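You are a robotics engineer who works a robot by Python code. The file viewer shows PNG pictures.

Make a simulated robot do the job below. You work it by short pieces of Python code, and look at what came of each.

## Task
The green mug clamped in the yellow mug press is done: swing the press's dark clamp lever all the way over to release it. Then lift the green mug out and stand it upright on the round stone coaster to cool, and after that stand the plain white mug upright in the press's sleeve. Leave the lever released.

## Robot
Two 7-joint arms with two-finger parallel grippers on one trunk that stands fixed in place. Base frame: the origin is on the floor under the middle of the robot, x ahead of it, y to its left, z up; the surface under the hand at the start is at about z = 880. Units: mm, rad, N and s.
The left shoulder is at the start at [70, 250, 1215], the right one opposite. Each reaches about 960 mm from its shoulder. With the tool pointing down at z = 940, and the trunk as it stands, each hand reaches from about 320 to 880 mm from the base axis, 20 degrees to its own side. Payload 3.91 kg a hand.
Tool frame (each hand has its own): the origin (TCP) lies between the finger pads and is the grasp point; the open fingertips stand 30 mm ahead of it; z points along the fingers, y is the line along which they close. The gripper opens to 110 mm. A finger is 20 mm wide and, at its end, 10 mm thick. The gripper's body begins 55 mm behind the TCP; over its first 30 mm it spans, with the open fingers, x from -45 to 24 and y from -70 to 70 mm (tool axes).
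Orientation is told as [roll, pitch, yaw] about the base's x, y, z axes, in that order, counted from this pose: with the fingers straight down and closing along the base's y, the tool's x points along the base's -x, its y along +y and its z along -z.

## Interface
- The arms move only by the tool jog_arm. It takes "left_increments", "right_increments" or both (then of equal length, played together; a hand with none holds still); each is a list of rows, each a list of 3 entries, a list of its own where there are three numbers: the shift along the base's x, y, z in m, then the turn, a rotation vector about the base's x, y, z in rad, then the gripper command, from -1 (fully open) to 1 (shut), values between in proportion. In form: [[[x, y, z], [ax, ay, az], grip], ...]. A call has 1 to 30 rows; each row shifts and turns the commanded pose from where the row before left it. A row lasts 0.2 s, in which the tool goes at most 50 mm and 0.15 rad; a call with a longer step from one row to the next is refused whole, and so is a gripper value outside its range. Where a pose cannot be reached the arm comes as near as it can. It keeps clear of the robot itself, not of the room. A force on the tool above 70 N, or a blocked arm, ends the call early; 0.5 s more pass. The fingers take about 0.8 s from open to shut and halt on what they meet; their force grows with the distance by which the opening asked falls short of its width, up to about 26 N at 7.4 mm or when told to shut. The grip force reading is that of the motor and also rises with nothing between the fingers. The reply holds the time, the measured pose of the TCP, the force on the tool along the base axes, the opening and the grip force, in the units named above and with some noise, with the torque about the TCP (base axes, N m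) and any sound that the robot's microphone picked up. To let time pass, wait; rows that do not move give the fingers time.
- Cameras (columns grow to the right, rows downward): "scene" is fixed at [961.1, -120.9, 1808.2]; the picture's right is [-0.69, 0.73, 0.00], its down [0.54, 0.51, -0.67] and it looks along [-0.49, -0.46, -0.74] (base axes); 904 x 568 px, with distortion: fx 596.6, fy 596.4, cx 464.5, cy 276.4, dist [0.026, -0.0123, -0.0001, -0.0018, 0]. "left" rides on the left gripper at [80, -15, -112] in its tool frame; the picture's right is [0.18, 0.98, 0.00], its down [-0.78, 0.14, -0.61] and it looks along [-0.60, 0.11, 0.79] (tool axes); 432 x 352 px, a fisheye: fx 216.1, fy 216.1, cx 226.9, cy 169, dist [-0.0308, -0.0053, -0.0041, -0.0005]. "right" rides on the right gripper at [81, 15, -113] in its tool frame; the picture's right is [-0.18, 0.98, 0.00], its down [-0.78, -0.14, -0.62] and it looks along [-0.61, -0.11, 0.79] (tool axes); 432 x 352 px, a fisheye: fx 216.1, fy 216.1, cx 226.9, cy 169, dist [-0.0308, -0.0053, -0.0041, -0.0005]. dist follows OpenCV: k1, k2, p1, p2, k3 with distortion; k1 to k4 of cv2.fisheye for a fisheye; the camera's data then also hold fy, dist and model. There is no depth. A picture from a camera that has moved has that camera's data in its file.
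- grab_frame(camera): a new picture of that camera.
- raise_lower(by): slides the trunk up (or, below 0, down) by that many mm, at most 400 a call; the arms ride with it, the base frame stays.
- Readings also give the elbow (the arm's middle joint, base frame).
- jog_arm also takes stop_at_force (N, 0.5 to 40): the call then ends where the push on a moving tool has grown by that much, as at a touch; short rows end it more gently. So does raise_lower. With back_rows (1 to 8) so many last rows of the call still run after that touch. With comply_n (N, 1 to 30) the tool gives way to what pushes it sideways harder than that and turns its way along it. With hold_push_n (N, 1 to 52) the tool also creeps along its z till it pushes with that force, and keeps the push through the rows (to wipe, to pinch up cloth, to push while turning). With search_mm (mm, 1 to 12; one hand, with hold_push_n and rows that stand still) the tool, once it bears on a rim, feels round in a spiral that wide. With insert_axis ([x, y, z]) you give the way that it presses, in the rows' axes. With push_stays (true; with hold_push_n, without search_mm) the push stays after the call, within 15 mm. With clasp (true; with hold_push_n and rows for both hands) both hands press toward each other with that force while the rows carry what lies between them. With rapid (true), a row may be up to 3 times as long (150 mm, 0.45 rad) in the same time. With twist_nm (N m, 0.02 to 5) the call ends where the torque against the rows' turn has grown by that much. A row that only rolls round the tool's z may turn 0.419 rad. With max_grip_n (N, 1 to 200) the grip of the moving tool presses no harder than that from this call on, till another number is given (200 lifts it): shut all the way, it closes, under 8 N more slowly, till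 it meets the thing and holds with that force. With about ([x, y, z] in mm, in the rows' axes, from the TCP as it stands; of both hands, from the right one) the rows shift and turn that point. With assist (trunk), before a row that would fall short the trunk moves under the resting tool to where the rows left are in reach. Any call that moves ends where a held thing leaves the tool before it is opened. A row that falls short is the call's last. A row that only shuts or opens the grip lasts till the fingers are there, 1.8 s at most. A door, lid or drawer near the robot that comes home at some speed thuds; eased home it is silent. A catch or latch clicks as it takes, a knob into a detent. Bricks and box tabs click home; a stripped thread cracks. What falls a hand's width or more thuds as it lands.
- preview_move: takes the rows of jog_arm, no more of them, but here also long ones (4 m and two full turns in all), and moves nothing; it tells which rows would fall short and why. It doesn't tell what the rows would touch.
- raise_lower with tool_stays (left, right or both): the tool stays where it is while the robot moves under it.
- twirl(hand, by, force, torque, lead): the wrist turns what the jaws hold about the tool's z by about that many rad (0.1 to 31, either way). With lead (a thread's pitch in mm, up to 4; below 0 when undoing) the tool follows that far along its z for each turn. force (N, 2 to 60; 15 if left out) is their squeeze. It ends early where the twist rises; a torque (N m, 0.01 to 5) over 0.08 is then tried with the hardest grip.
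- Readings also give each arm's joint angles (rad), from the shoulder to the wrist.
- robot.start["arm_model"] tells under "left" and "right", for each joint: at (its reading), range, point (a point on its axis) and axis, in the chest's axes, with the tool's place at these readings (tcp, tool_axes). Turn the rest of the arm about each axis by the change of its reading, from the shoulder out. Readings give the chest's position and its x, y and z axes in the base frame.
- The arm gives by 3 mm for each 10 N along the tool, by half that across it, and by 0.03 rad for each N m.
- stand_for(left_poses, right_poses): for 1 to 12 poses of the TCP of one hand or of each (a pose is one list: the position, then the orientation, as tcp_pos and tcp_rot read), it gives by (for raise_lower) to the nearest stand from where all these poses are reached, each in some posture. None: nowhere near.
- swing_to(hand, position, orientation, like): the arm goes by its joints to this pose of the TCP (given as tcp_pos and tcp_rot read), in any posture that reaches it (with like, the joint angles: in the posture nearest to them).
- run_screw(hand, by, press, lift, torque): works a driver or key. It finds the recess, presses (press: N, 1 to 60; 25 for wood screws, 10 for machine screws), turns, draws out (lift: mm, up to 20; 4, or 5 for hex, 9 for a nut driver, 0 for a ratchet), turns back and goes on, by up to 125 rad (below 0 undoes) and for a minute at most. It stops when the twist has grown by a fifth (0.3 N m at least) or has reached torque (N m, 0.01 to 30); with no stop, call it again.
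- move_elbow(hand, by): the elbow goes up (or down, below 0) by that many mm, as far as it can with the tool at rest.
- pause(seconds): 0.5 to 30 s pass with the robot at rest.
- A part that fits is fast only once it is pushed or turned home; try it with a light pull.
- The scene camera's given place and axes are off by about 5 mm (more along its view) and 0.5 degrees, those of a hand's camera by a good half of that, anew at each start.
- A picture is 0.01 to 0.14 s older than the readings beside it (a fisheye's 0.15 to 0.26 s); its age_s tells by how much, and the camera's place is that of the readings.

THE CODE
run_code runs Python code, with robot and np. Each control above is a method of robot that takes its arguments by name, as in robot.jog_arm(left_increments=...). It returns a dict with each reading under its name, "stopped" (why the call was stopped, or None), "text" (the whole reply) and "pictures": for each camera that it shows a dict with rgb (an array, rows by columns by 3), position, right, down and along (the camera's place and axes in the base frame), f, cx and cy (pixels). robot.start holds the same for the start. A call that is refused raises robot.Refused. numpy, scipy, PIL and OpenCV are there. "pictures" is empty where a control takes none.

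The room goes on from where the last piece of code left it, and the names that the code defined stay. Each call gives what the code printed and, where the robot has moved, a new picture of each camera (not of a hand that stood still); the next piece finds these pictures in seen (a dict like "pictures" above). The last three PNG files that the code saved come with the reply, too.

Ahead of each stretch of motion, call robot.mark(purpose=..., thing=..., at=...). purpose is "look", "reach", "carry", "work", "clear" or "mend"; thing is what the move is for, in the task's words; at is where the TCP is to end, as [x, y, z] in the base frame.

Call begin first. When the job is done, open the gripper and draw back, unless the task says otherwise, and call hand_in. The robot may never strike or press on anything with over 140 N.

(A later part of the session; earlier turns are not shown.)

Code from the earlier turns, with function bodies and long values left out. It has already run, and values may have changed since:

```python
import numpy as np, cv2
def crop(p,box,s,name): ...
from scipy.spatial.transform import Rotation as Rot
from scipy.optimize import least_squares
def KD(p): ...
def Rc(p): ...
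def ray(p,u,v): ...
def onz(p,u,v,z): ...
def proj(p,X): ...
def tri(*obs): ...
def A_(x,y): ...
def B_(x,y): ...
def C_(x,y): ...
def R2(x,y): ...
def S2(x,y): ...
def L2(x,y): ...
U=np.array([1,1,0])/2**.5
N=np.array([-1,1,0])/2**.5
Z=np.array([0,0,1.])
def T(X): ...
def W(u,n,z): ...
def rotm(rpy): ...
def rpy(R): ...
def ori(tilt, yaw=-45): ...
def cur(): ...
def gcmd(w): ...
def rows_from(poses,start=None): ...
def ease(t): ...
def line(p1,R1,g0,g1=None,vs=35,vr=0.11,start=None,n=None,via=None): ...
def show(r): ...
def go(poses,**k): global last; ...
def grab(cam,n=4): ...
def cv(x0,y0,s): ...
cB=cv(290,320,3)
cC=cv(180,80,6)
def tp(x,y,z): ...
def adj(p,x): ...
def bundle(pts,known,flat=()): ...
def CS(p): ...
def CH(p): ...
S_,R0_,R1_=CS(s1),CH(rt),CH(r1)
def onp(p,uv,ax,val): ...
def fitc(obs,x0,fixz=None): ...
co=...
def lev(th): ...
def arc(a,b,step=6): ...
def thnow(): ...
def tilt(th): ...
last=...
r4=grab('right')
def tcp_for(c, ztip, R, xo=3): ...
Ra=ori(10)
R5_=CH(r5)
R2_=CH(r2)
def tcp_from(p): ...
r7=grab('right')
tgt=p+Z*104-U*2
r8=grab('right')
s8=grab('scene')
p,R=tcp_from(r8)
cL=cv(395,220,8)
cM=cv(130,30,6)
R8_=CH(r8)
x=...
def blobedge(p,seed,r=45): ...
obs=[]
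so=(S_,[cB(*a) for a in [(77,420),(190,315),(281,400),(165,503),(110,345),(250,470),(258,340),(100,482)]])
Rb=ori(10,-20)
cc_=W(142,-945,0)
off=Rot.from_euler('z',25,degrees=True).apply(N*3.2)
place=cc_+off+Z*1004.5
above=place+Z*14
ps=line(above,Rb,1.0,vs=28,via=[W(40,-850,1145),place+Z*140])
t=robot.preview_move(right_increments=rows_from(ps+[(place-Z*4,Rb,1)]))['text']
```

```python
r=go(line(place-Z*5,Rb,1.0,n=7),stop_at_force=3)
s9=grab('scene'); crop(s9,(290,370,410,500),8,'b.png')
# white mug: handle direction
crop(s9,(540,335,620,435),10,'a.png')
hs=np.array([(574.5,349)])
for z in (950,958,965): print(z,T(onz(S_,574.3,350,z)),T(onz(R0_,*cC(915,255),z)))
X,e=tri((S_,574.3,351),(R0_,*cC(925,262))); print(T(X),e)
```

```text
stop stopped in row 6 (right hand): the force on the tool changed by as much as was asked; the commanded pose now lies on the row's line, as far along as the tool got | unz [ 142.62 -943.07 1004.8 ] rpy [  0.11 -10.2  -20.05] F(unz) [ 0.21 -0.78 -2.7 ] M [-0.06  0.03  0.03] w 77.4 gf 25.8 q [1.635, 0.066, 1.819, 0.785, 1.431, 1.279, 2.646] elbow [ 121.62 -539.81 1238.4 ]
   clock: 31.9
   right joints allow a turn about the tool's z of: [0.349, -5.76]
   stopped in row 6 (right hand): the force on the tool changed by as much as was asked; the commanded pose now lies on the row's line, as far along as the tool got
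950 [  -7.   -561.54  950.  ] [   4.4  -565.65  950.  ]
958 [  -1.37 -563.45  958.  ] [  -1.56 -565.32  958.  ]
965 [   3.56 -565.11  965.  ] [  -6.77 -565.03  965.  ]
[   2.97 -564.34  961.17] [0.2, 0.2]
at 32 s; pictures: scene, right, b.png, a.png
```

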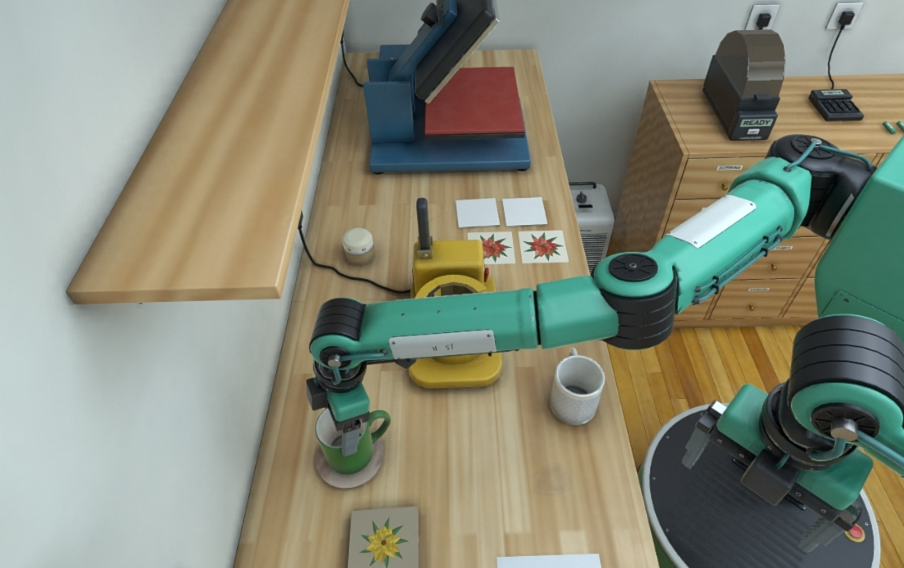

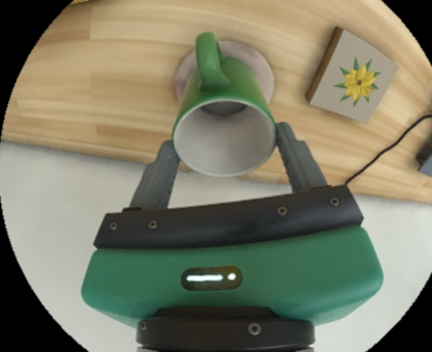

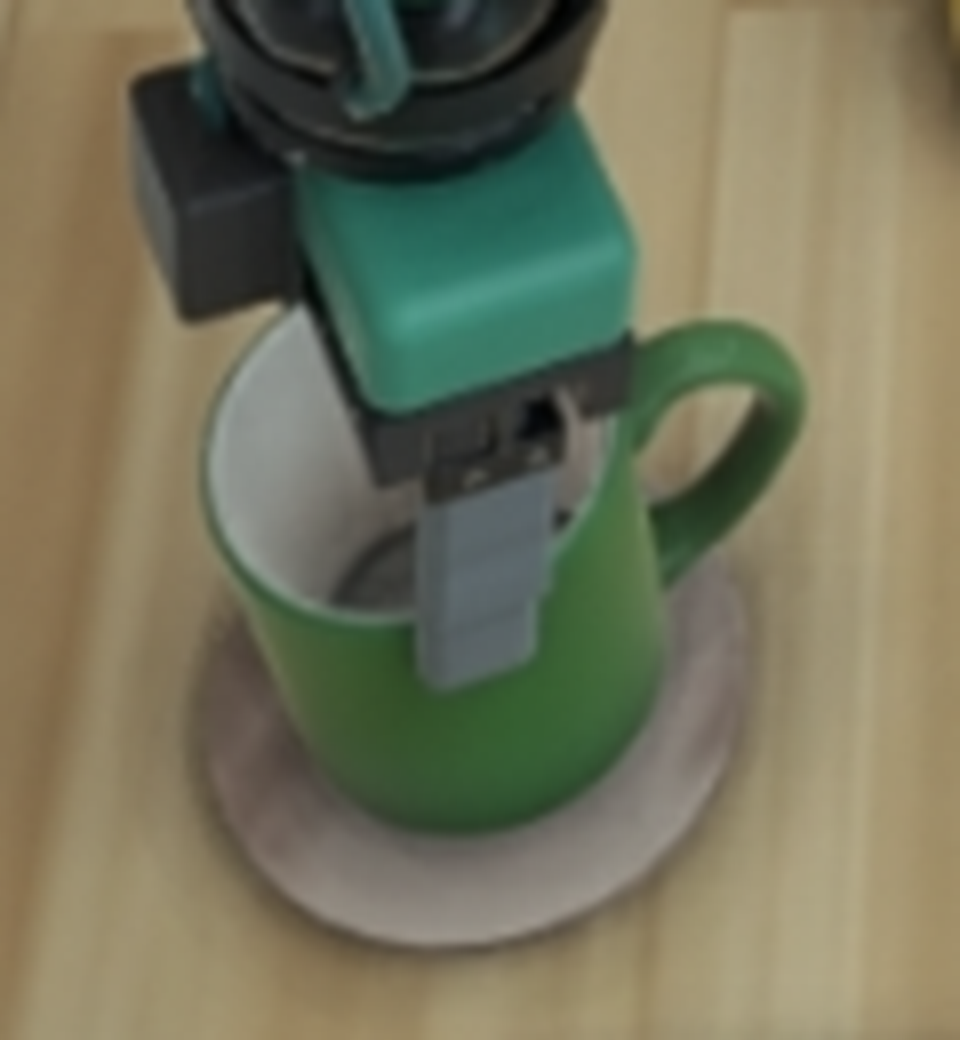

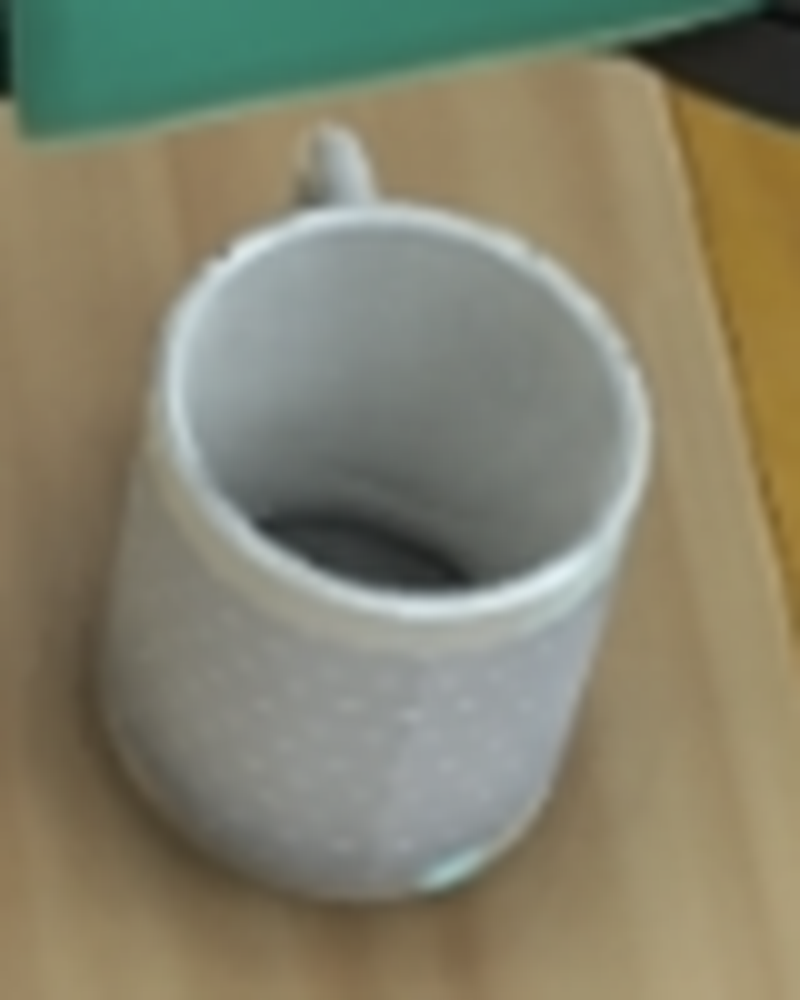

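```python
p,R=cur(); Rw=ori(0,42.6); wc=W(60.5,-566.7,0); Rs=ori(0,-45); sl=W(-81.5,-771.3,0)
prew=wc+Z*1035
ps=line(prew,Rw,gcmd(100),vs=34,via=[p+Z*110,wc+Z*1110],start=(p-Z*1.2,R))
for q in ps: print(T(q[0]))
t=robot.preview_move(right_increments=rows_from(ps+[(wc+Z*997.5,Rw,1),(wc+Z*1130,Rw,1),(sl+Z*1135,Rs,1),(sl+Z*1027,Rs,1)]))['text']; print(t)
go([(p-Z*1.2,R,1.0),(p-Z*1.2,R,1.0),(p-Z*1.2,R,gcmd(100))])
if 'fall short' not in t:
    robot.mark(purpose="reach",thing="the plain white mug",at=list(map(float,wc+Z*997.5)))
    p,R=cur(); ps=line(prew,Rw,gcmd(100),vs=34,via=[p+Z*110,wc+Z*1110])
    r=go(ps)
    r10=grab('right'); s10=grab('scene')
    crop(r10,(130,30,330,200),6,'a.png'); crop(s10,(290,370,410,500),6,'b.png')
```

```text
[ 141.66 -938.66 1023.5 ]
[ 138.04 -922.06 1044.43]
[ 132.13 -894.98 1061.33]
[ 124.76 -861.21 1073.76]
[ 116.49 -823.3  1082.3 ]
[ 107.7  -783.03 1087.42]
[  98.73 -741.9  1089.44]
[  89.87 -701.32 1088.5 ]
[  81.44 -662.67 1084.68]
[  73.74 -627.4  1077.86]
[  67.16 -597.22 1067.67]
[  62.3  -574.95 1053.16]
[  60.5 -566.7 1035. ]
right hand would fall short: row 12, 13, 14, 15 (row 12: the arm would meet the robot's body; short by 21.0 mm and 0.052 rad; another posture of the arm reaches the last pose; with assist the robot looks for a place from which the rows are in reach)
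stop None | unz [ 141.77 -943.92 1004.2 ] rpy [ -0.11 -10.03 -20.05] F(unz) [0.28 0.14 0.3 ] M [0.01 0.   0.  ] w 99.6 gf 0.0 q [1.632, 0.07, 1.819, 0.778, 1.431, 1.281, 2.651] elbow [ 121.06 -544.33 1238.  ]
   clock: 32.9
   right joints allow a turn about the tool's z of: [0.349, -5.76]
at 33 s; pictures: scene, right
```

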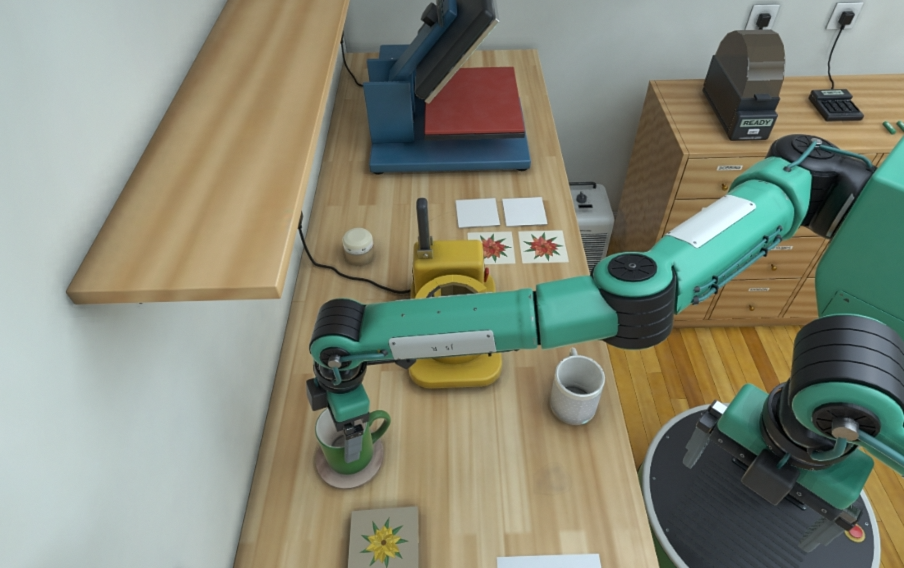

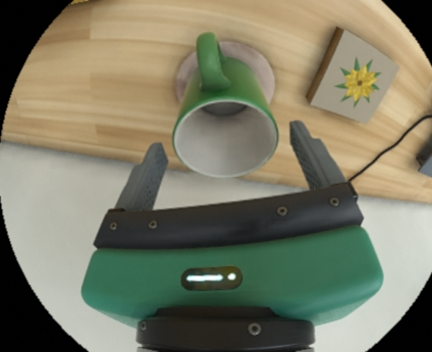

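```python
AM=robot.start['arm_model']['right']
def fk(q,chest=None):
    cp=np.array(last['chest position'],float) if chest is None else chest; CA=np.array(last['chest axes'],float).T
    R=np.eye(3); t=np.zeros(3); pts=[]
    for i in range(7):
        a=np.array(AM['axis'][i]); a/=np.linalg.norm(a); P=np.array(AM['point'][i]); pts.append(cp+CA@(R@P+t))
        Ri=Rot.from_rotvec(a*(q[i]-AM['at'][i])).as_matrix(); t=R@(P-Ri@P)+t; R=R@Ri
    Rt=CA@R@np.array(AM['tool_axes']).T
    return cp+CA@(R@np.array(AM['tcp'])+t),Rt,pts
q0=np.array(last['right_joint angles']); p,R,pp=fk(q0); print(T(p),np.degrees(rpy(R)),pp[3],last['right_elbow'],last['chest position'],last['left_tcp_pos'],last['left_elbow'])
lo,hi=np.array(AM['range']).T
def ik(p,R,q2,qi):
    def f(q):
        a,b,_=fk(q); return np.r_[(a-p)/100,Rot.from_matrix(b@R.T).as_rotvec(),(q[2]-q2)]
    s=least_squares(f,np.clip(qi,lo+1e-3,hi-1e-3),bounds=(lo,hi)); return s.x,s.cost
for nm,P_,R_ in (('white',wc+Z*997.5,Rw),('white up',wc+Z*1130,Rw),('sleeve up',sl+Z*1135,Rs),('sleeve',sl+Z*1027,Rs),('here',)+cur()):
    qi=q0
    for q2 in (1.9,1.6,1.3,1.0,0.7,0.3,0):
        qi,c=ik(P_,R_,q2,qi); print(nm,qi,'%.4f'%c,fk(qi)[2][3])
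```

```text
[ 141.23 -940.1  1006.83] [ -0.03 -10.14 -20.2 ] [ 469.84 -296.48 1238.42] [470.5, -299.3, 1238.0] [7.1, -1.1, 1219.2] [598.8, -80.1, 1241.9] [468.6, 232.7, 1279.5]
white [ 2.02 -0.4   2.17  2.12  1.41  1.29  0.85] 0.0857 [ 415.15 -108.02 1371.59]
white [ 1.69 -0.4   1.84  2.05  1.55  1.79  0.76] 0.1725 [ 446.36 -110.62 1258.08]
white [ 1.45 -0.4   1.58  2.01  1.64  2.01  0.77] 0.2281 [ 445.76 -111.31 1173.46]
white [ 1.36 -0.4   1.46  1.99  1.66  2.01  0.81] 0.3412 [ 440.24 -111.2  1140.93]
white [ 0.48 -0.4   0.5   2.33  2.36  2.01  1.4 ] 0.1220 [ 258.66 -101.8   896.99]
white [ 0.44 -0.4   0.39  2.32  2.23  2.01  1.43] 0.0990 [246.38 -99.97 891.04]
white [ 0.41 -0.4   0.32  2.32  2.16  2.01  1.46] 0.1596 [237.03 -98.71 886.82]
white up [ 2.36 -0.4   2.17  2.09  1.06  1.34  1.06] 0.0857 [ 343.89 -108.   1478.1 ]
white up [ 2.04 -0.4   1.84  2.03  1.23  1.79  0.87] 0.1725 [ 410.73 -110.61 1383.4 ]
white up [ 1.79 -0.4   1.56  2.03  1.35  2.01  0.77] 0.2234 [ 440.07 -111.28 1299.13]
white up [ 1.69 -0.4   1.44  2.03  1.38  2.01  0.75] 0.3306 [ 445.46 -111.14 1267.55]
white up [ 0.84 -0.4   0.43  2.26  1.79  2.01  1.07] 0.2584 [ 360.37 -100.71  983.91]
white up [ 0.75 -0.4   0.32  2.3   1.8   2.01  1.14] 0.2075 [339.89 -98.72 962.06]
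white up [ 0.71 -0.4   0.24  2.32  1.79  2.01  1.17] 0.2466 [327.55 -97.44 950.56]
sleeve up [ 2.12 -0.04  1.9   1.64  1.02  1.28  2.51] 0.0000 [ 417.78 -252.48 1422.59]
sleeve up [ 1.85 -0.09  1.6   1.64  1.3   1.55  2.38] 0.0000 [ 457.88 -233.7  1327.75]
sleeve up [ 1.57 -0.06  1.3   1.64  1.55  1.84  2.34] 0.0000 [ 473.03 -246.32 1225.78]
sleeve up [ 1.37 -0.01  1.07  1.66  1.74  2.01  2.36] 0.0050 [ 466.45 -264.59 1148.6 ]
sleeve up [1.24 0.   0.93 1.72 1.84 2.01 2.4 ] 0.0506 [ 454.84 -265.82 1101.21]
sleeve up [1.07 0.04 0.75 1.78 1.96 2.01 2.48] 0.1867 [ 430.19 -279.16 1041.73]
sleeve up [0.95 0.09 0.62 1.82 2.06 2.01 2.57] 0.3471 [ 405.09 -298.37 1001.79]
sleeve [ 1.87 -0.04  1.9   1.68  1.29  1.24  2.39] 0.0000 [ 456.78 -252.35 1332.62]
sleeve [ 1.59 -0.09  1.6   1.68  1.55  1.54  2.34] 0.0000 [ 472.68 -232.94 1227.42]
sleeve [ 1.31 -0.06  1.3   1.68  1.81  1.84  2.38] 0.0000 [ 460.92 -245.98 1121.62]
sleeve [ 1.1  -0.    1.07  1.7   2.02  2.01  2.47] 0.0048 [ 432.96 -266.   1045.63]
sleeve [0.96 0.02 0.91 1.75 2.14 2.01 2.56] 0.0471 [ 405.66 -271.48  998.27]
sleeve [0.74 0.1  0.7  1.83 2.35 2.01 2.75] 0.1695 [ 351.53 -300.9   936.86]
sleeve [0.52 0.27 0.51 1.91 2.69 2.01 3.  ] 0.3015 [ 277.7 -366.8  896.3]
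here [1.65 0.1  1.9  0.74 1.34 1.25 2.67] 0.0000 [ 468.17 -306.07 1245.64]
here [1.54 0.07 1.6  0.74 1.65 1.37 2.66] 0.0000 [ 469.76 -299.   1206.49]
here [1.43 0.09 1.3  0.74 1.95 1.49 2.69] 0.0000 [ 465.88 -303.81 1167.2 ]
here [1.32 0.14 1.   0.74 2.26 1.6  2.76] 0.0000 [ 456.84 -320.12 1131.7 ]
here [1.23 0.21 0.7  0.74 2.58 1.68 2.85] 0.0000 [ 443.49 -346.51 1103.96]
here [1.18 0.31 0.36 0.71 2.86 1.73 2.99] 0.0045 [ 429.98 -378.76 1093.5 ]
here [1.21 0.33 0.21 0.62 2.86 1.73 3.  ] 0.0452 [ 432.15 -384.19 1106.02]
at 33 s; pictures: none, as the robot has not moved
```

```python
for dz in (0,150,280):
  for nm,P_,R_ in (('white',wc+Z*997.5,Rw),('white up',wc+Z*1060,Rw),('sleeve up',sl+Z*1135,Rs),('sleeve',sl+Z*1027,Rs)):
    qi=np.array([2.2,-0.3,2.3,2.1,1.2,1.1,0.9 if 'white' in nm else 2.5])
    for q2 in (2.3,2.45,2.55):
        qi,c=ik(P_-Z*dz,R_,q2,qi); print(dz,nm,qi,'%.4f'%c,fk(qi)[2][3]+Z*dz)
p,R=cur()
for tl,yw in ((0,42.6),(10,42.6),(20,42.6),(-12,42.6),(-12,0),(-20,-20),(12,90),(12,132)):
    Rx=ori(tl,yw); prew=tcp_for(wc,1005,Rx)
    ps=line(prew,Rx,gcmd(100),vs=34,vr=.12,via=[p+Z*110,wc+Z*1110])
    print(tl,yw,len(ps),robot.preview_move(right_increments=rows_from(ps+[(tcp_for(wc,967.5,Rx),Rx,1)]))['text'][:190])
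```

```text
0 white [ 2.21 -0.4   2.4   2.18  1.31  0.92  0.97] 0.0091 [ 381.4  -105.29 1430.07]
0 white [ 2.26 -0.4   2.47  2.19  1.27  0.8   1.03] 0.0003 [ 370.86 -104.3  1444.12]
0 white [ 2.32 -0.34  2.55  2.19  1.19  0.7   1.09] 0.0000 [ 363.46 -127.8  1466.64]
0 white up [ 2.38 -0.4   2.4   2.18  1.1   0.96  1.11] 0.0091 [ 341.77 -105.28 1478.82]
0 white up [ 2.43 -0.4   2.47  2.19  1.05  0.85  1.18] 0.0003 [ 329.05 -104.3  1490.88]
0 white up [ 2.49 -0.34  2.55  2.19  0.95  0.75  1.26] 0.0000 [ 317.97 -127.82 1511.86]
0 sleeve up [2.47 0.17 2.3  1.64 0.47 0.97 2.86] 0.0000 [ 326.05 -331.51 1518.51]
0 sleeve up [2.58 0.27 2.42 1.64 0.26 0.92 3.  ] 0.0009 [ 290.34 -369.05 1533.57]
0 sleeve up [2.61 0.31 2.45 1.64 0.2  0.91 3.  ] 0.0076 [ 277.38 -384.21 1536.13]
0 sleeve [2.24 0.18 2.3  1.68 0.75 0.84 2.67] 0.0000 [ 387.3  -334.72 1452.01]
0 sleeve [2.38 0.31 2.45 1.68 0.42 0.73 2.9 ] 0.0000 [ 345.36 -384.13 1479.91]
0 sleeve [2.43 0.39 2.51 1.68 0.26 0.7  3.  ] 0.0009 [ 323.03 -410.66 1487.14]
150 white [ 1.8  -0.4   2.39  2.05  1.72  0.9   0.78] 0.0081 [ 439.81 -105.37 1439.28]
150 white [ 1.85 -0.4   2.46  2.07  1.73  0.78  0.78] 0.0001 [ 435.99 -104.42 1455.4 ]
150 white [ 1.91 -0.33  2.55  2.07  1.69  0.67  0.76] 0.0000 [ 438.73 -129.62 1479.28]
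150 white up [ 1.97 -0.4   2.4   2.12  1.57  0.91  0.84] 0.0089 [ 422.88 -105.31 1499.88]
150 white up [ 2.02 -0.4   2.47  2.14  1.56  0.78  0.86] 0.0002 [ 416.19 -104.34 1515.66]
150 white up [ 2.08 -0.34  2.55  2.14  1.51  0.67  0.87] 0.0000 [ 414.58 -128.04 1539.13]
150 sleeve up [2.14 0.18 2.3  1.67 0.89 0.82 2.58] 0.0000 [ 410.06 -334.09 1567.79]
150 sleeve up [2.27 0.31 2.45 1.67 0.56 0.69 2.8 ] 0.0000 [ 371.76 -383.05 1599.72]
150 sleeve up [2.35 0.41 2.55 1.67 0.28 0.63 3.  ] 0.0000 [ 341.75 -419.83 1612.1 ]
150 sleeve [1.85 0.16 2.3  1.6  1.22 0.82 2.41] 0.0000 [ 453.62 -328.76 1463.82]
150 sleeve [1.97 0.28 2.45 1.6  0.97 0.66 2.53] 0.0000 [ 429.64 -373.29 1501.88]
150 sleeve [2.04 0.38 2.55 1.6  0.73 0.57 2.68] 0.0000 [ 407.88 -407.19 1521.27]
280 white [ 1.47 -0.4   2.36  1.83  1.95  0.86  0.78] 0.0036 [ 442.74 -105.83 1446.37]
280 white [ 1.52 -0.38  2.45  1.85  1.96  0.74  0.73] 0.0000 [ 447.91 -113.55 1465.96]
280 white [ 1.58 -0.3   2.55  1.85  1.94  0.64  0.67] 0.0000 [ 458.07 -141.21 1487.68]
280 white up [ 1.62 -0.4   2.38  1.95  1.85  0.89  0.77] 0.0063 [ 446.4  -105.54 1504.42]
280 white up [ 1.67 -0.4   2.45  1.97  1.87  0.77  0.74] 0.0000 [ 445.49 -104.6  1520.26]
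280 white up [ 1.73 -0.32  2.55  1.97  1.84  0.66  0.7 ] 0.0000 [ 453.45 -133.98 1545.01]
280 sleeve up [1.79 0.16 2.3  1.57 1.28 0.83 2.39] 0.0000 [ 458.8  -327.48 1571.06]
280 sleeve up [1.9  0.28 2.45 1.57 1.04 0.67 2.49] 0.0000 [ 438.08 -370.67 1609.35]
280 sleeve up [1.98 0.37 2.55 1.57 0.82 0.57 2.62] 0.0000 [ 418.59 -403.47 1629.48]
280 sleeve [1.51 0.15 2.3  1.4  1.51 0.85 2.37] 0.0000 [ 464.   -324.23 1459.93]
280 sleeve [1.6  0.25 2.45 1.4  1.33 0.71 2.4 ] 0.0000 [ 457.57 -359.5  1494.66]
280 sleeve [1.66 0.32 2.55 1.4  1.18 0.62 2.45] 0.0000 [ 448.7  -385.97 1514.78]
0 42.6 13 right hand would fall short: row 12, 13 (row 12: the arm would meet the robot's body; short by 23.0 mm and 0.052 rad; another posture of the arm reaches the last pose; with assist the robot 
10 42.6 13 every row is in reach
20 42.6 13 every row is in reach
-12 42.6 13 right hand would fall short: row 11, 12, 13 (row 11: the arm would meet the robot's body; short by 32.0 mm and 0.087 rad; another posture of the arm reaches the last pose; with assist the ro
-12 0 13 right hand would fall short: row 12, 13 (row 12: the arm would meet the robot's body; short by 16.0 mm and 0.017 rad; another posture of the arm reaches the last pose; with assist the robot 
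-20 -20 13 every row is in reach
12 90 17 every row is in reach
12 132 23 every row is in reach
at 33 s; pictures: scene
```

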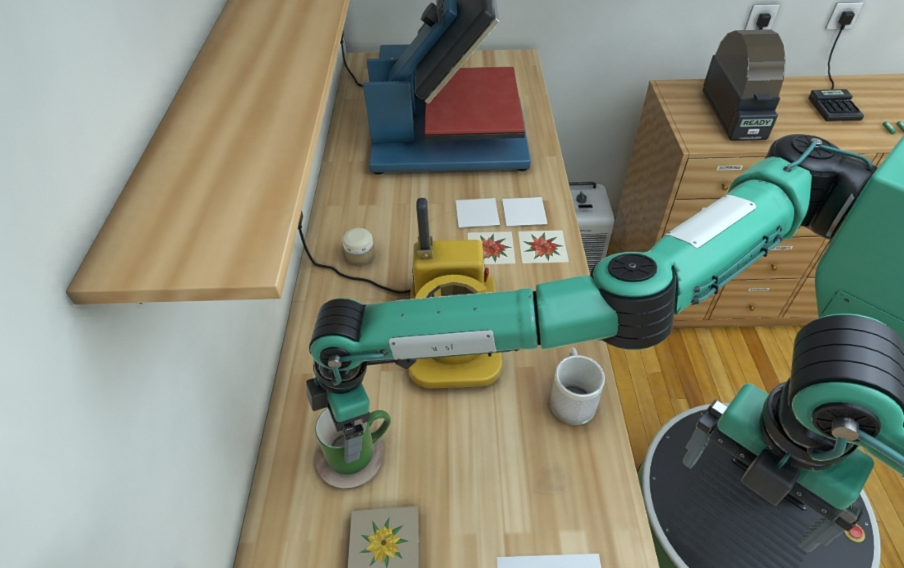

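```python
TL=12; Rw=ori(TL,42.6); Rs=ori(TL,-45)
p,R=cur(); prew=tcp_for(wc,1002,Rw)
ps=line(prew,Rw,gcmd(100),vs=34,via=[p+Z*115,prew+Z*70])
rest=[(tcp_for(wc,968,Rw),Rw,1),(tcp_for(wc,1020,Rw),Rw,1),(tcp_for((wc+sl)/2,1105,ori(TL,0)),ori(TL,0),1),(tcp_for(sl,1100,Rs),Rs,1),(tcp_for(sl,997,Rs),Rs,1)]
t=robot.preview_move(right_increments=rows_from(ps+rest))['text']; print(t)
if 'fall short' not in t:
    robot.mark(purpose="reach",thing="the plain white mug",at=list(map(float,tcp_for(wc,968,Rw))))
    r=go(ps)
    r10=grab('right'); s10=grab('scene')
    crop(r10,(130,30,330,200),6,'a.png'); crop(s10,(290,370,410,500),6,'b.png')
```

```text
every row is in reach
stop None | unz [  56.5 -564.2 1028.2] rpy [  0.11 -12.32  42.17] F(unz) [-0.42 -0.71 -0.1 ] M [ 0.01 -0.04  0.  ] w 99.6 gf 0.0 q [2.435, -0.243, 2.522, 2.272, 1.339, 0.768, 0.85] elbow [ 120.14 -355.32 1506.8 ]
   clock: 37.1
   right joints allow a turn about the tool's z of: [0.524, -3.84]
at 37 s; pictures: scene, right, a.png, b.png
```

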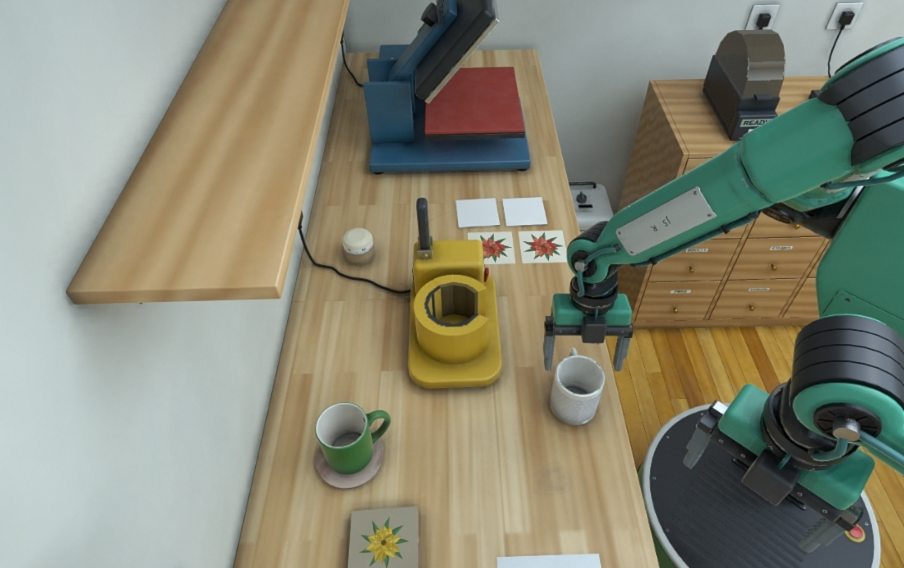

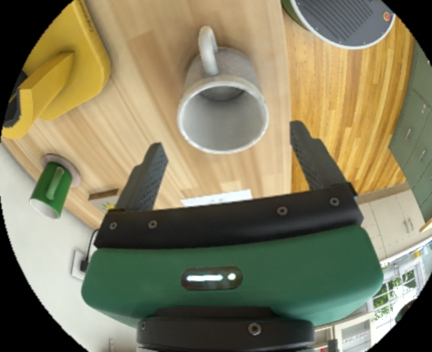

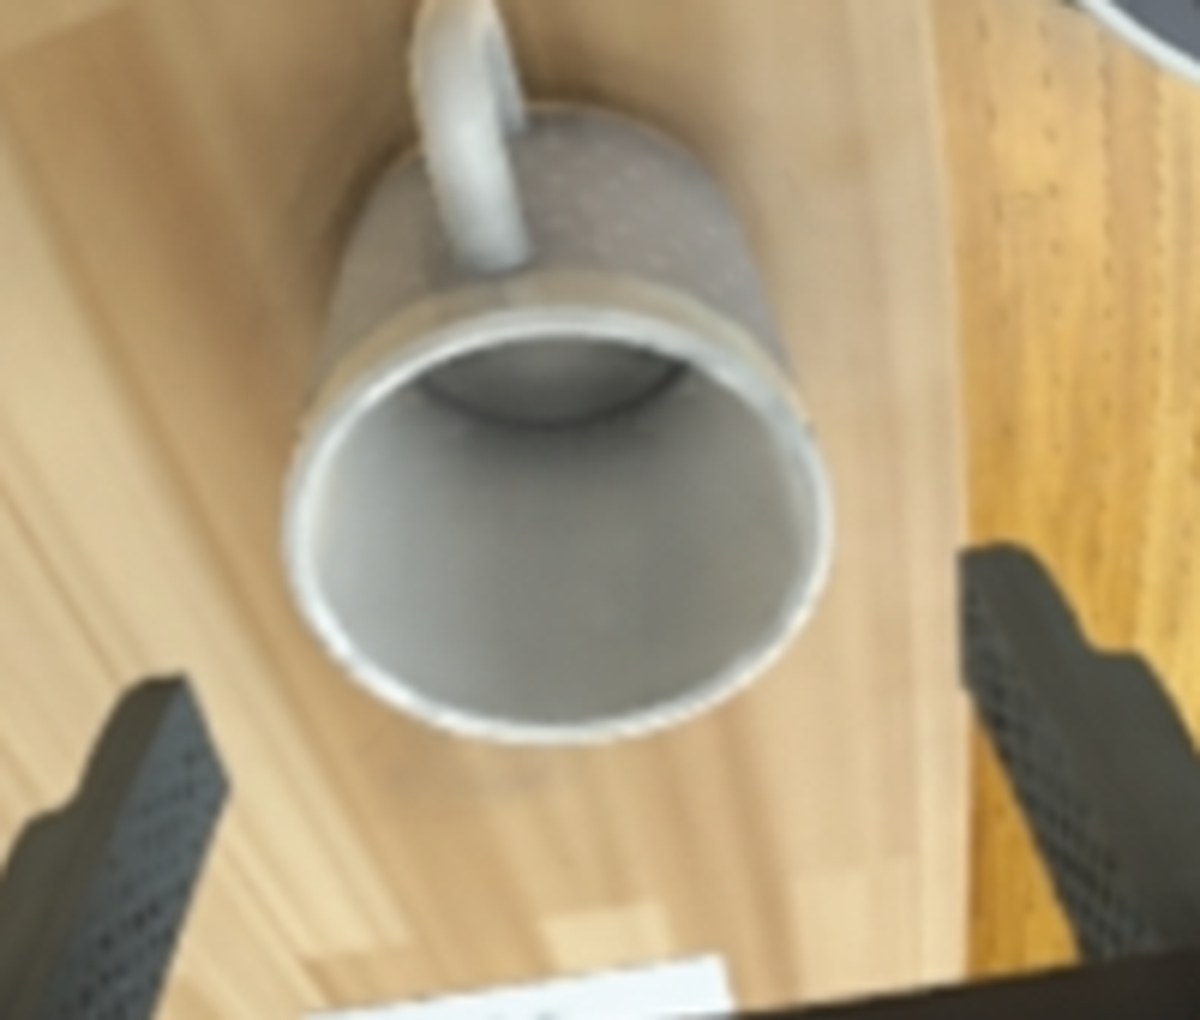

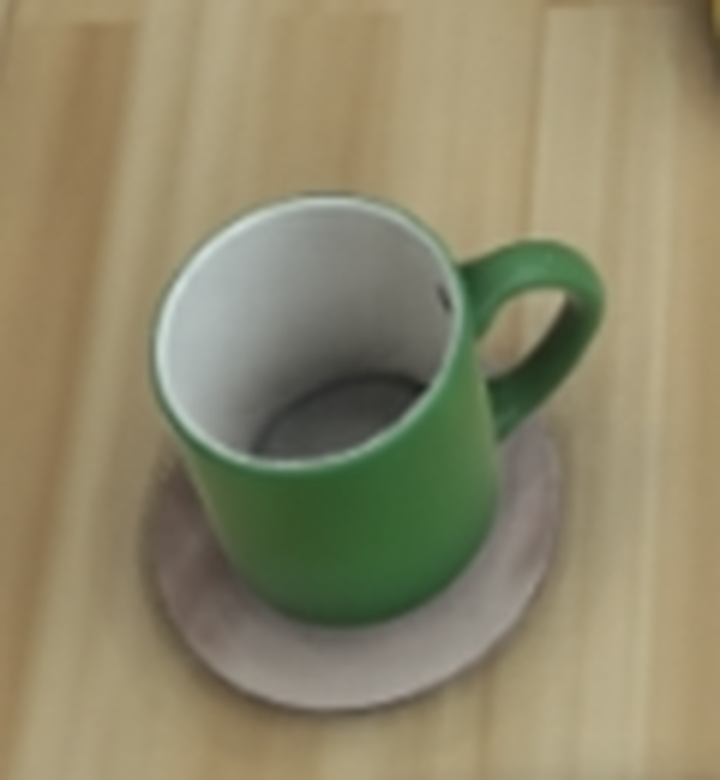

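```python
R10=CH(r10); cN=cv(540,335,10)
o10=[cM(*a) for a in [(298,530),(560,321),(821,520),(560,735),(375,385),(745,380),(365,675),(750,672)]]
osw=[cN(*a) for a in [(174,380),(375,213),(640,430),(440,604),(240,255),(560,280),(590,560),(245,530)]]
o0=[cC(*a) for a in [(932,365),(1010,282),(1062,325),(980,413)]]
w1=fitc([(R10,o10),(S_,osw),(R0_,o0)],[440,-358,975,38])
w2=fitc([(R10,o10),(S_,osw)],[440,-358,975,38])
fitc([(R10,[cM(*a) for a in [(283,530),(834,520),(560,745)]])],w1,fixz=w1[2]-1)
p,R=tcp_from(r10); print('tcp',T(p),np.degrees(rpy(R)))
for uv,z in [((492,255),960),((462,130),961),((452,40),948)]:
    h=onp(R10,cM(*uv),Z,z); d=h-w1[:3]; print(T(h),np.degrees(np.arctan2(d[1],d[0]))%360-180)
print('bottom',T(onp(S_,cN(330,902),U,T(w1[:3])[0]+37.5)))
for uv,y in [((186,674),-49.8),((960,552),49.8)]: print('tip',proj(R10,p+R@np.array([10,y,30]))[0]-cM(*uv))
crop(s10,(405,260,505,360),9,'b.png')
```

```text
circle unz [  62.27 -566.17  977.19] r 37.2 rms 0.41
circle unz [  62.3  -566.14  977.3 ] r 37.2 rms 0.34
circle unz [  63.12 -566.45  976.19] r 39.1 rms 0.0
tcp [  56.29 -564.79 1029.64] [  0.02 -12.1   42.45]
[  22.61 -565.82  960.  ] 44.493069046210906
[   3.37 -564.75  961.  ] 43.616589359484806
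[  -6.03 -564.19  948.  ] 43.34206791621045
bottom [  99.77 -572.62  882.83]
tip [ 0.16 -1.6 ]
tip [-0.58 -1.88]
at 37 s; pictures: b.png
```

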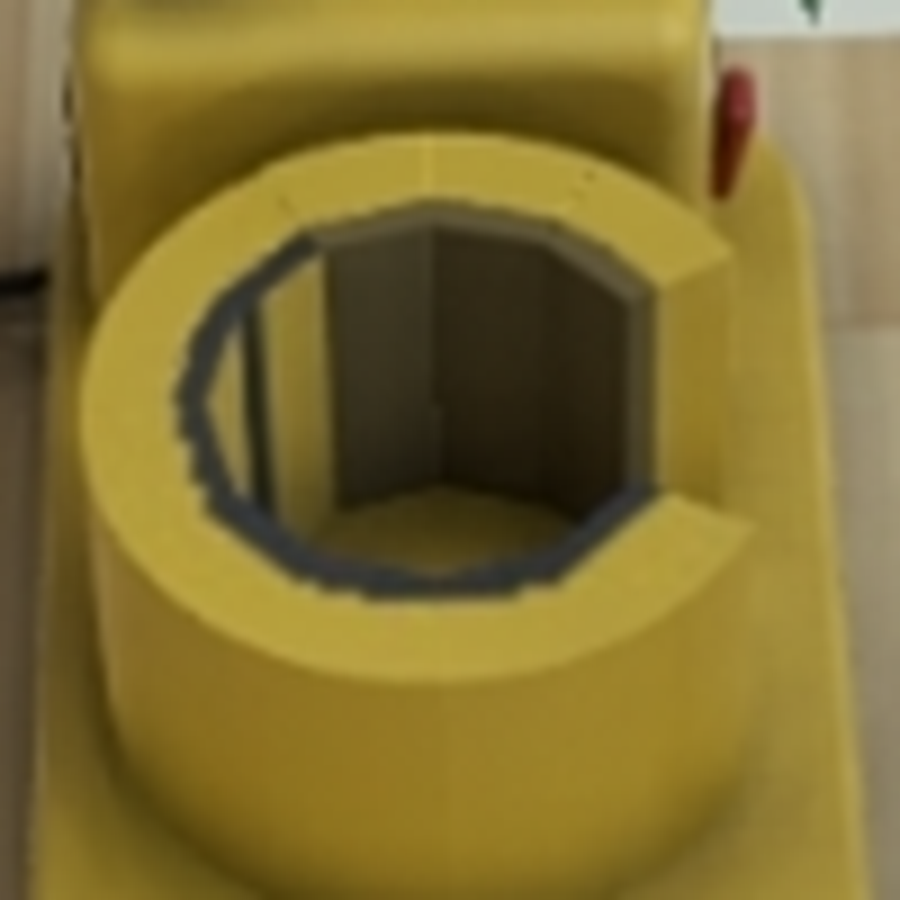

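```python
wc=W(62.5,-566.2,0); Rw=ori(TL,43.4); tgt=tcp_for(wc,968.8,Rw,xo=2.5); print(T(tgt))
ps=line(tgt,Rw,gcmd(100),gcmd(92),n=4)
r=go(ps+[(tgt,Rw,gcmd(91)),(tgt,Rw,1.0)])
r11=grab('right'); s11=grab('scene')
crop(r11,(130,30,330,200),6,'a.png'); crop(s11,(530,320,640,435),8,'b.png')
p,R=tcp_from(r11); print('tcp',T(p),np.degrees(rpy(R)))
```

```text
[  58.71 -566.09  998.66]
stop None | unz [  59.68 -566.82 1000.4 ] rpy [  0.29 -11.92  43.72] F(unz) [-0.35 -0.64  0.3 ] M [ 0.01  0.04 -0.01] w 79.8 gf 26.0 q [2.372, -0.208, 2.553, 2.253, 1.407, 0.73, 0.771] elbow [ 125.65 -377.95 1491.9 ]
   clock: 39.4
   right joints allow a turn about the tool's z of: [2.094, -3.665]
tcp [  59.22 -567.24 1001.4 ] [  0.21 -11.77  43.76]
at 39 s; pictures: scene, right, a.png, b.png
```

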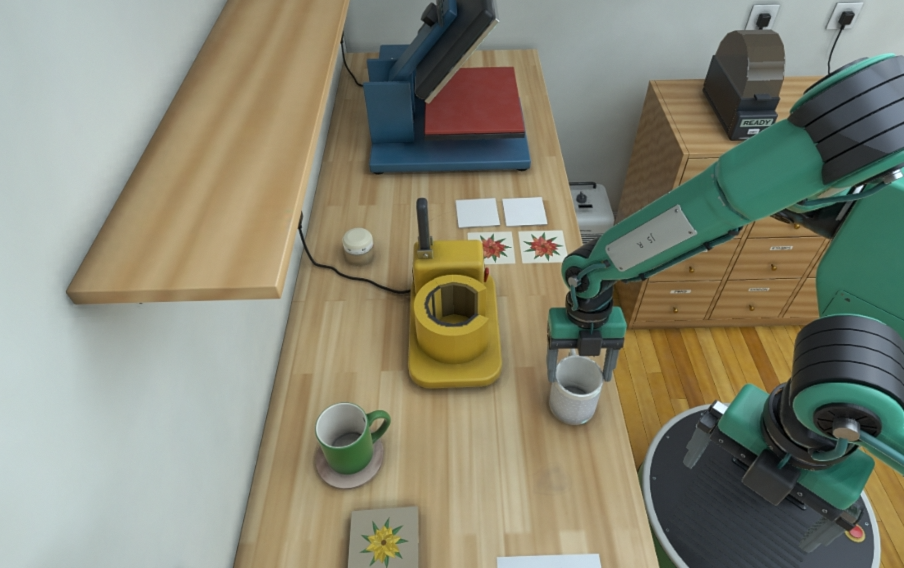

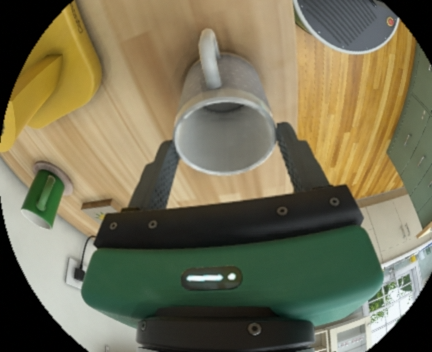

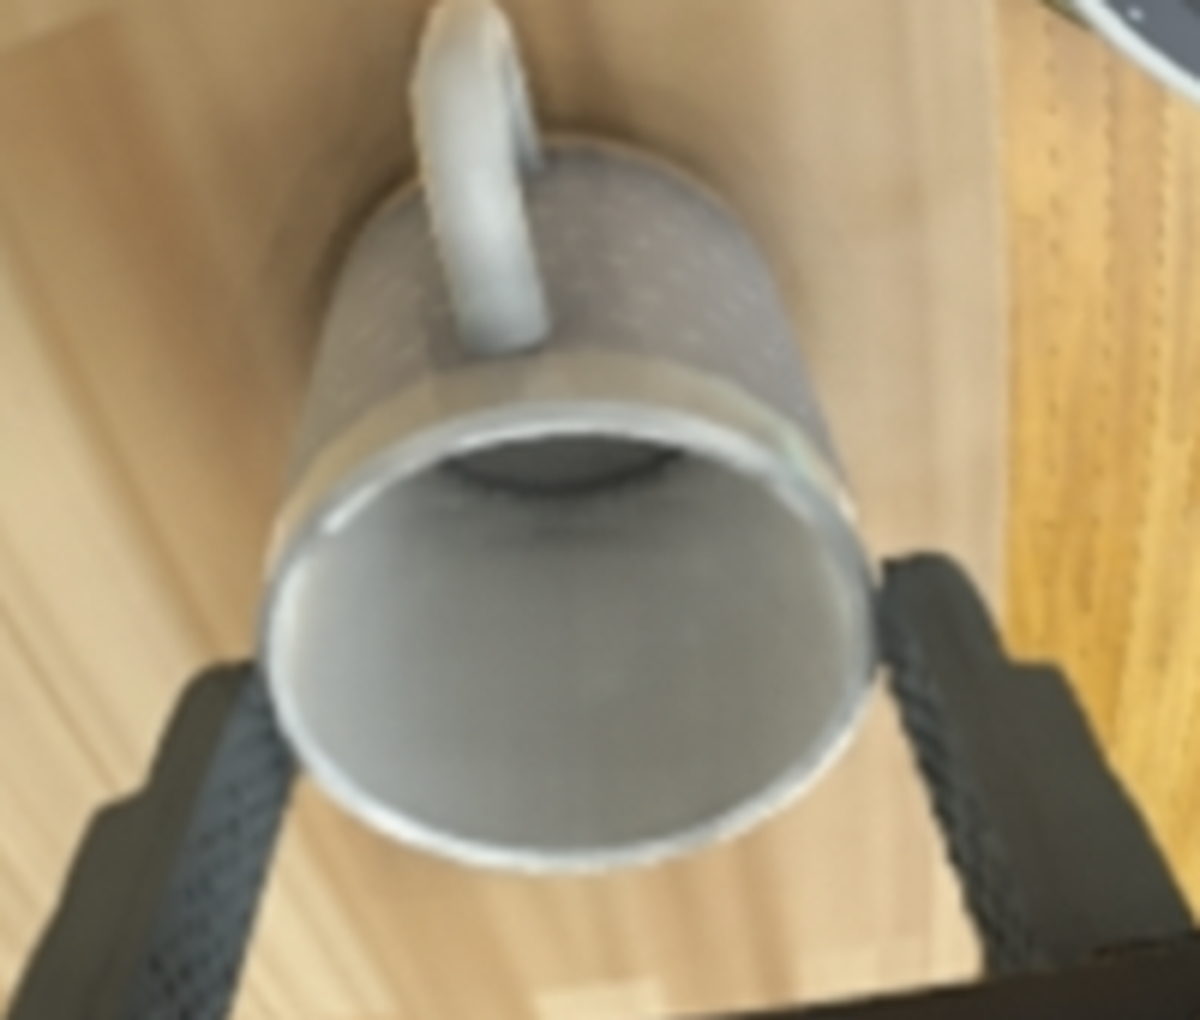

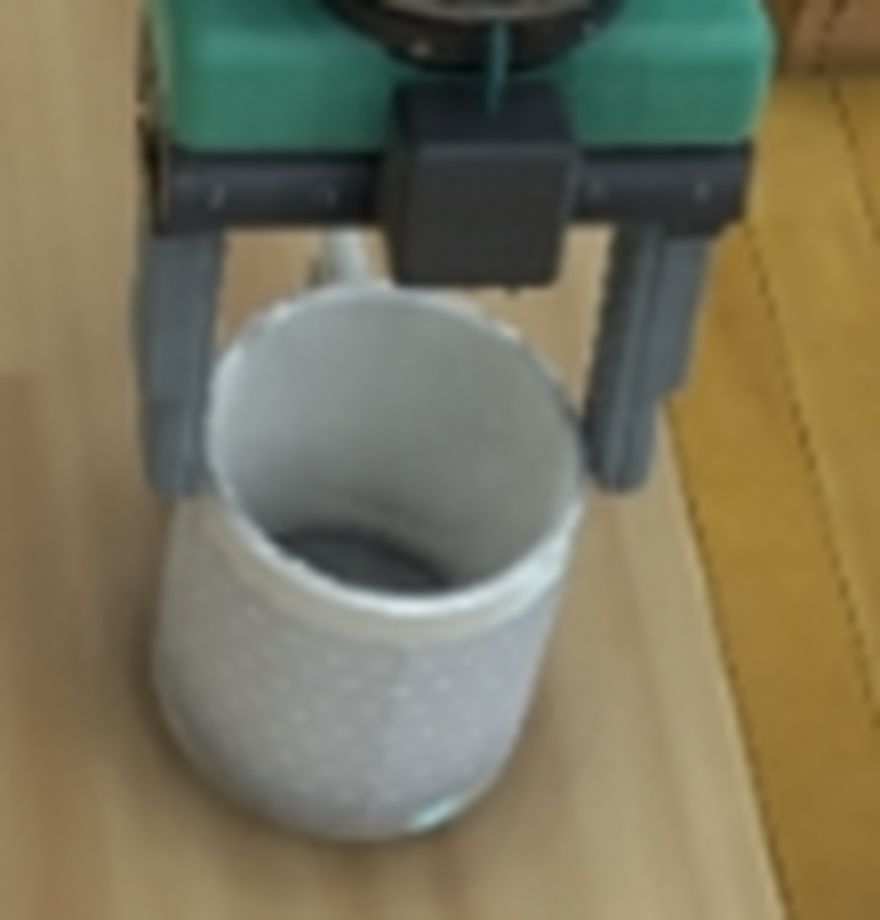

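```python
p,R=cur(); pw=p.copy()
robot.mark(purpose="carry",thing="the plain white mug",at=list(map(float,tcp_for(sl,1000,Rs))))
r=go(line(p+Z*25,Rw,1.0,n=4))
r12=grab('right')
crop(r12,(130,30,330,200),6,'a.png')
```

```text
stop None | unz [  59.11 -566.53 1028.1 ] rpy [ -0.06 -11.86  43.26] F(unz) [-0.57  0.28 -2.8 ] M [-0.03 -0.    0.  ] w 79.8 gf 25.9 q [2.424, -0.253, 2.52, 2.264, 1.339, 0.775, 0.845] elbow [ 125.3 -352.7 1503.3]
   clock: 41.2
   right joints allow a turn about the tool's z of: [0.524, -3.84]
at 41 s; pictures: scene, right, a.png
```

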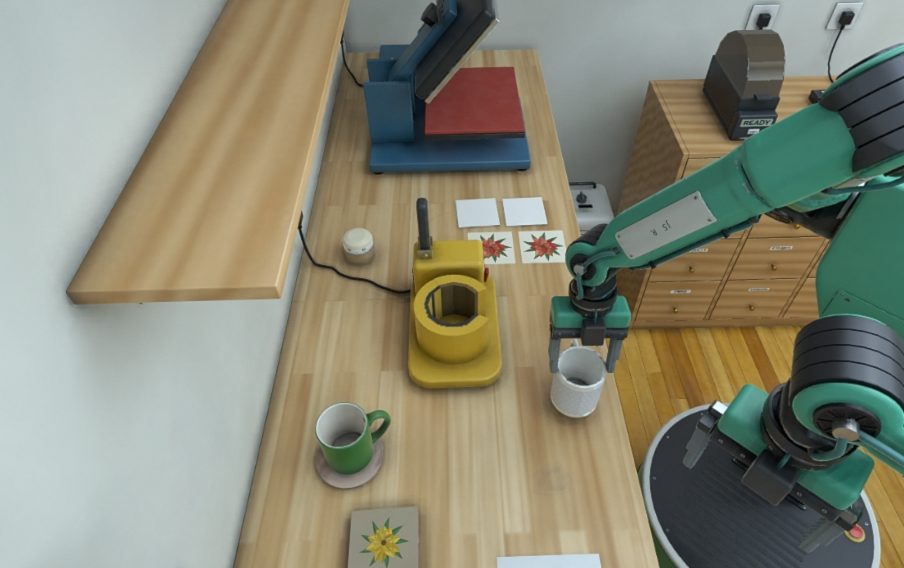

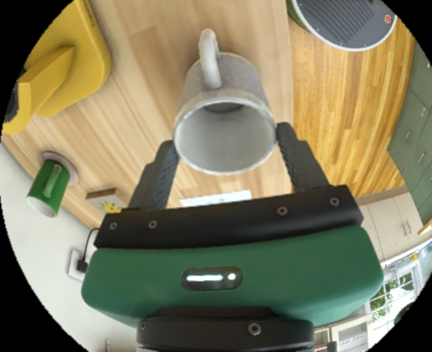

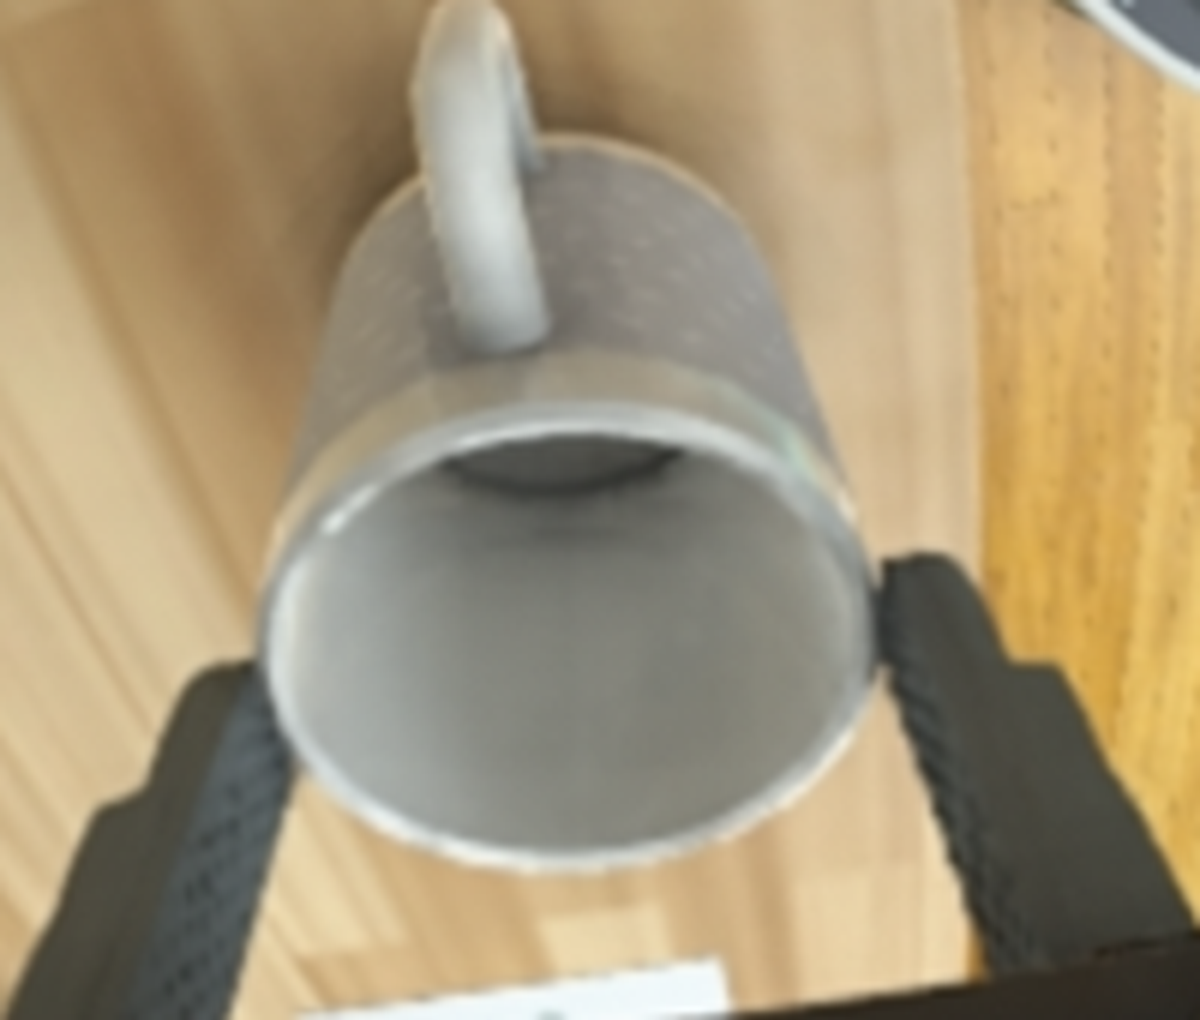

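```python
p,R=cur(); sl=W(-81.2,-771.2,0); Rs=ori(TL,-45.2)
hov=sl+N*3+Z*1126
ps=line(hov,Rs,1.0,vs=24,vr=0.10,via=[p+Z*110-N*25,W(-10,-690,1165),hov+Z*45])
for q in ps: 
    a=T(q[0]); print(a,'dist',round(np.hypot(a[0]+81.5,a[1]-3+771)),'bottom',round(a[2]-118),round(np.degrees(rpy(q[1]))[2]))
t=robot.preview_move(right_increments=rows_from(ps+[(hov-Z*100,Rs,1)]))['text']; print(t)
if 'fall short' not in t:
    r=go(ps)
    r13=grab('right'); s13=grab('scene')
    crop(r13,(130,10,330,180),6,'a.png'); crop(s13,(395,220,515,360),8,'b.png')
```

```text
[  58.83 -569.49 1039.44] dist 243 bottom 921 40
[  57.58 -574.35 1053.56] dist 238 bottom 936 36
[  54.76 -581.69 1069.5 ] dist 231 bottom 951 31
[  49.82 -591.88 1086.1 ] dist 220 bottom 968 25
[  42.5  -604.96 1102.14] dist 205 bottom 984 19
[  32.88 -620.53 1116.66] dist 187 bottom 999 13
[  21.32 -637.93 1129.04] dist 166 bottom 1011 6
[   8.31 -656.46 1139.07] dist 143 bottom 1021 -1
[  -5.64 -675.46 1146.68] dist 120 bottom 1029 -8
[ -20.03 -694.33 1151.91] dist 96 bottom 1034 -15
[ -34.38 -712.55 1154.78] dist 73 bottom 1037 -21
[ -48.22 -729.61 1155.17] dist 51 bottom 1037 -27
[ -60.99 -744.93 1152.81] dist 31 bottom 1035 -33
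[ -71.9  -757.66 1147.05] dist 14 bottom 1029 -38
[ -79.19 -765.96 1137.18] dist 3 bottom 1019 -42
[ -81.2 -768.2 1126. ] dist 0 bottom 1008 -45
every row is in reach
stop None | unz [ -81.67 -767.99 1121.4 ] rpy [ -0.11 -11.92 -45.03] F(unz) [-0.57 -0.42 -2.4 ] M [-0.04 -0.01 -0.01] w 79.8 gf 26.6 q [2.21, -0.091, 1.986, 1.812, 1.133, 0.986, 2.4] elbow [ 115.68 -442.37 1450.7 ]
   clock: 44.9
   right joints allow a turn about the tool's z of: [0.698, -6.283]
at 45 s; pictures: scene, right, a.png, b.png
```

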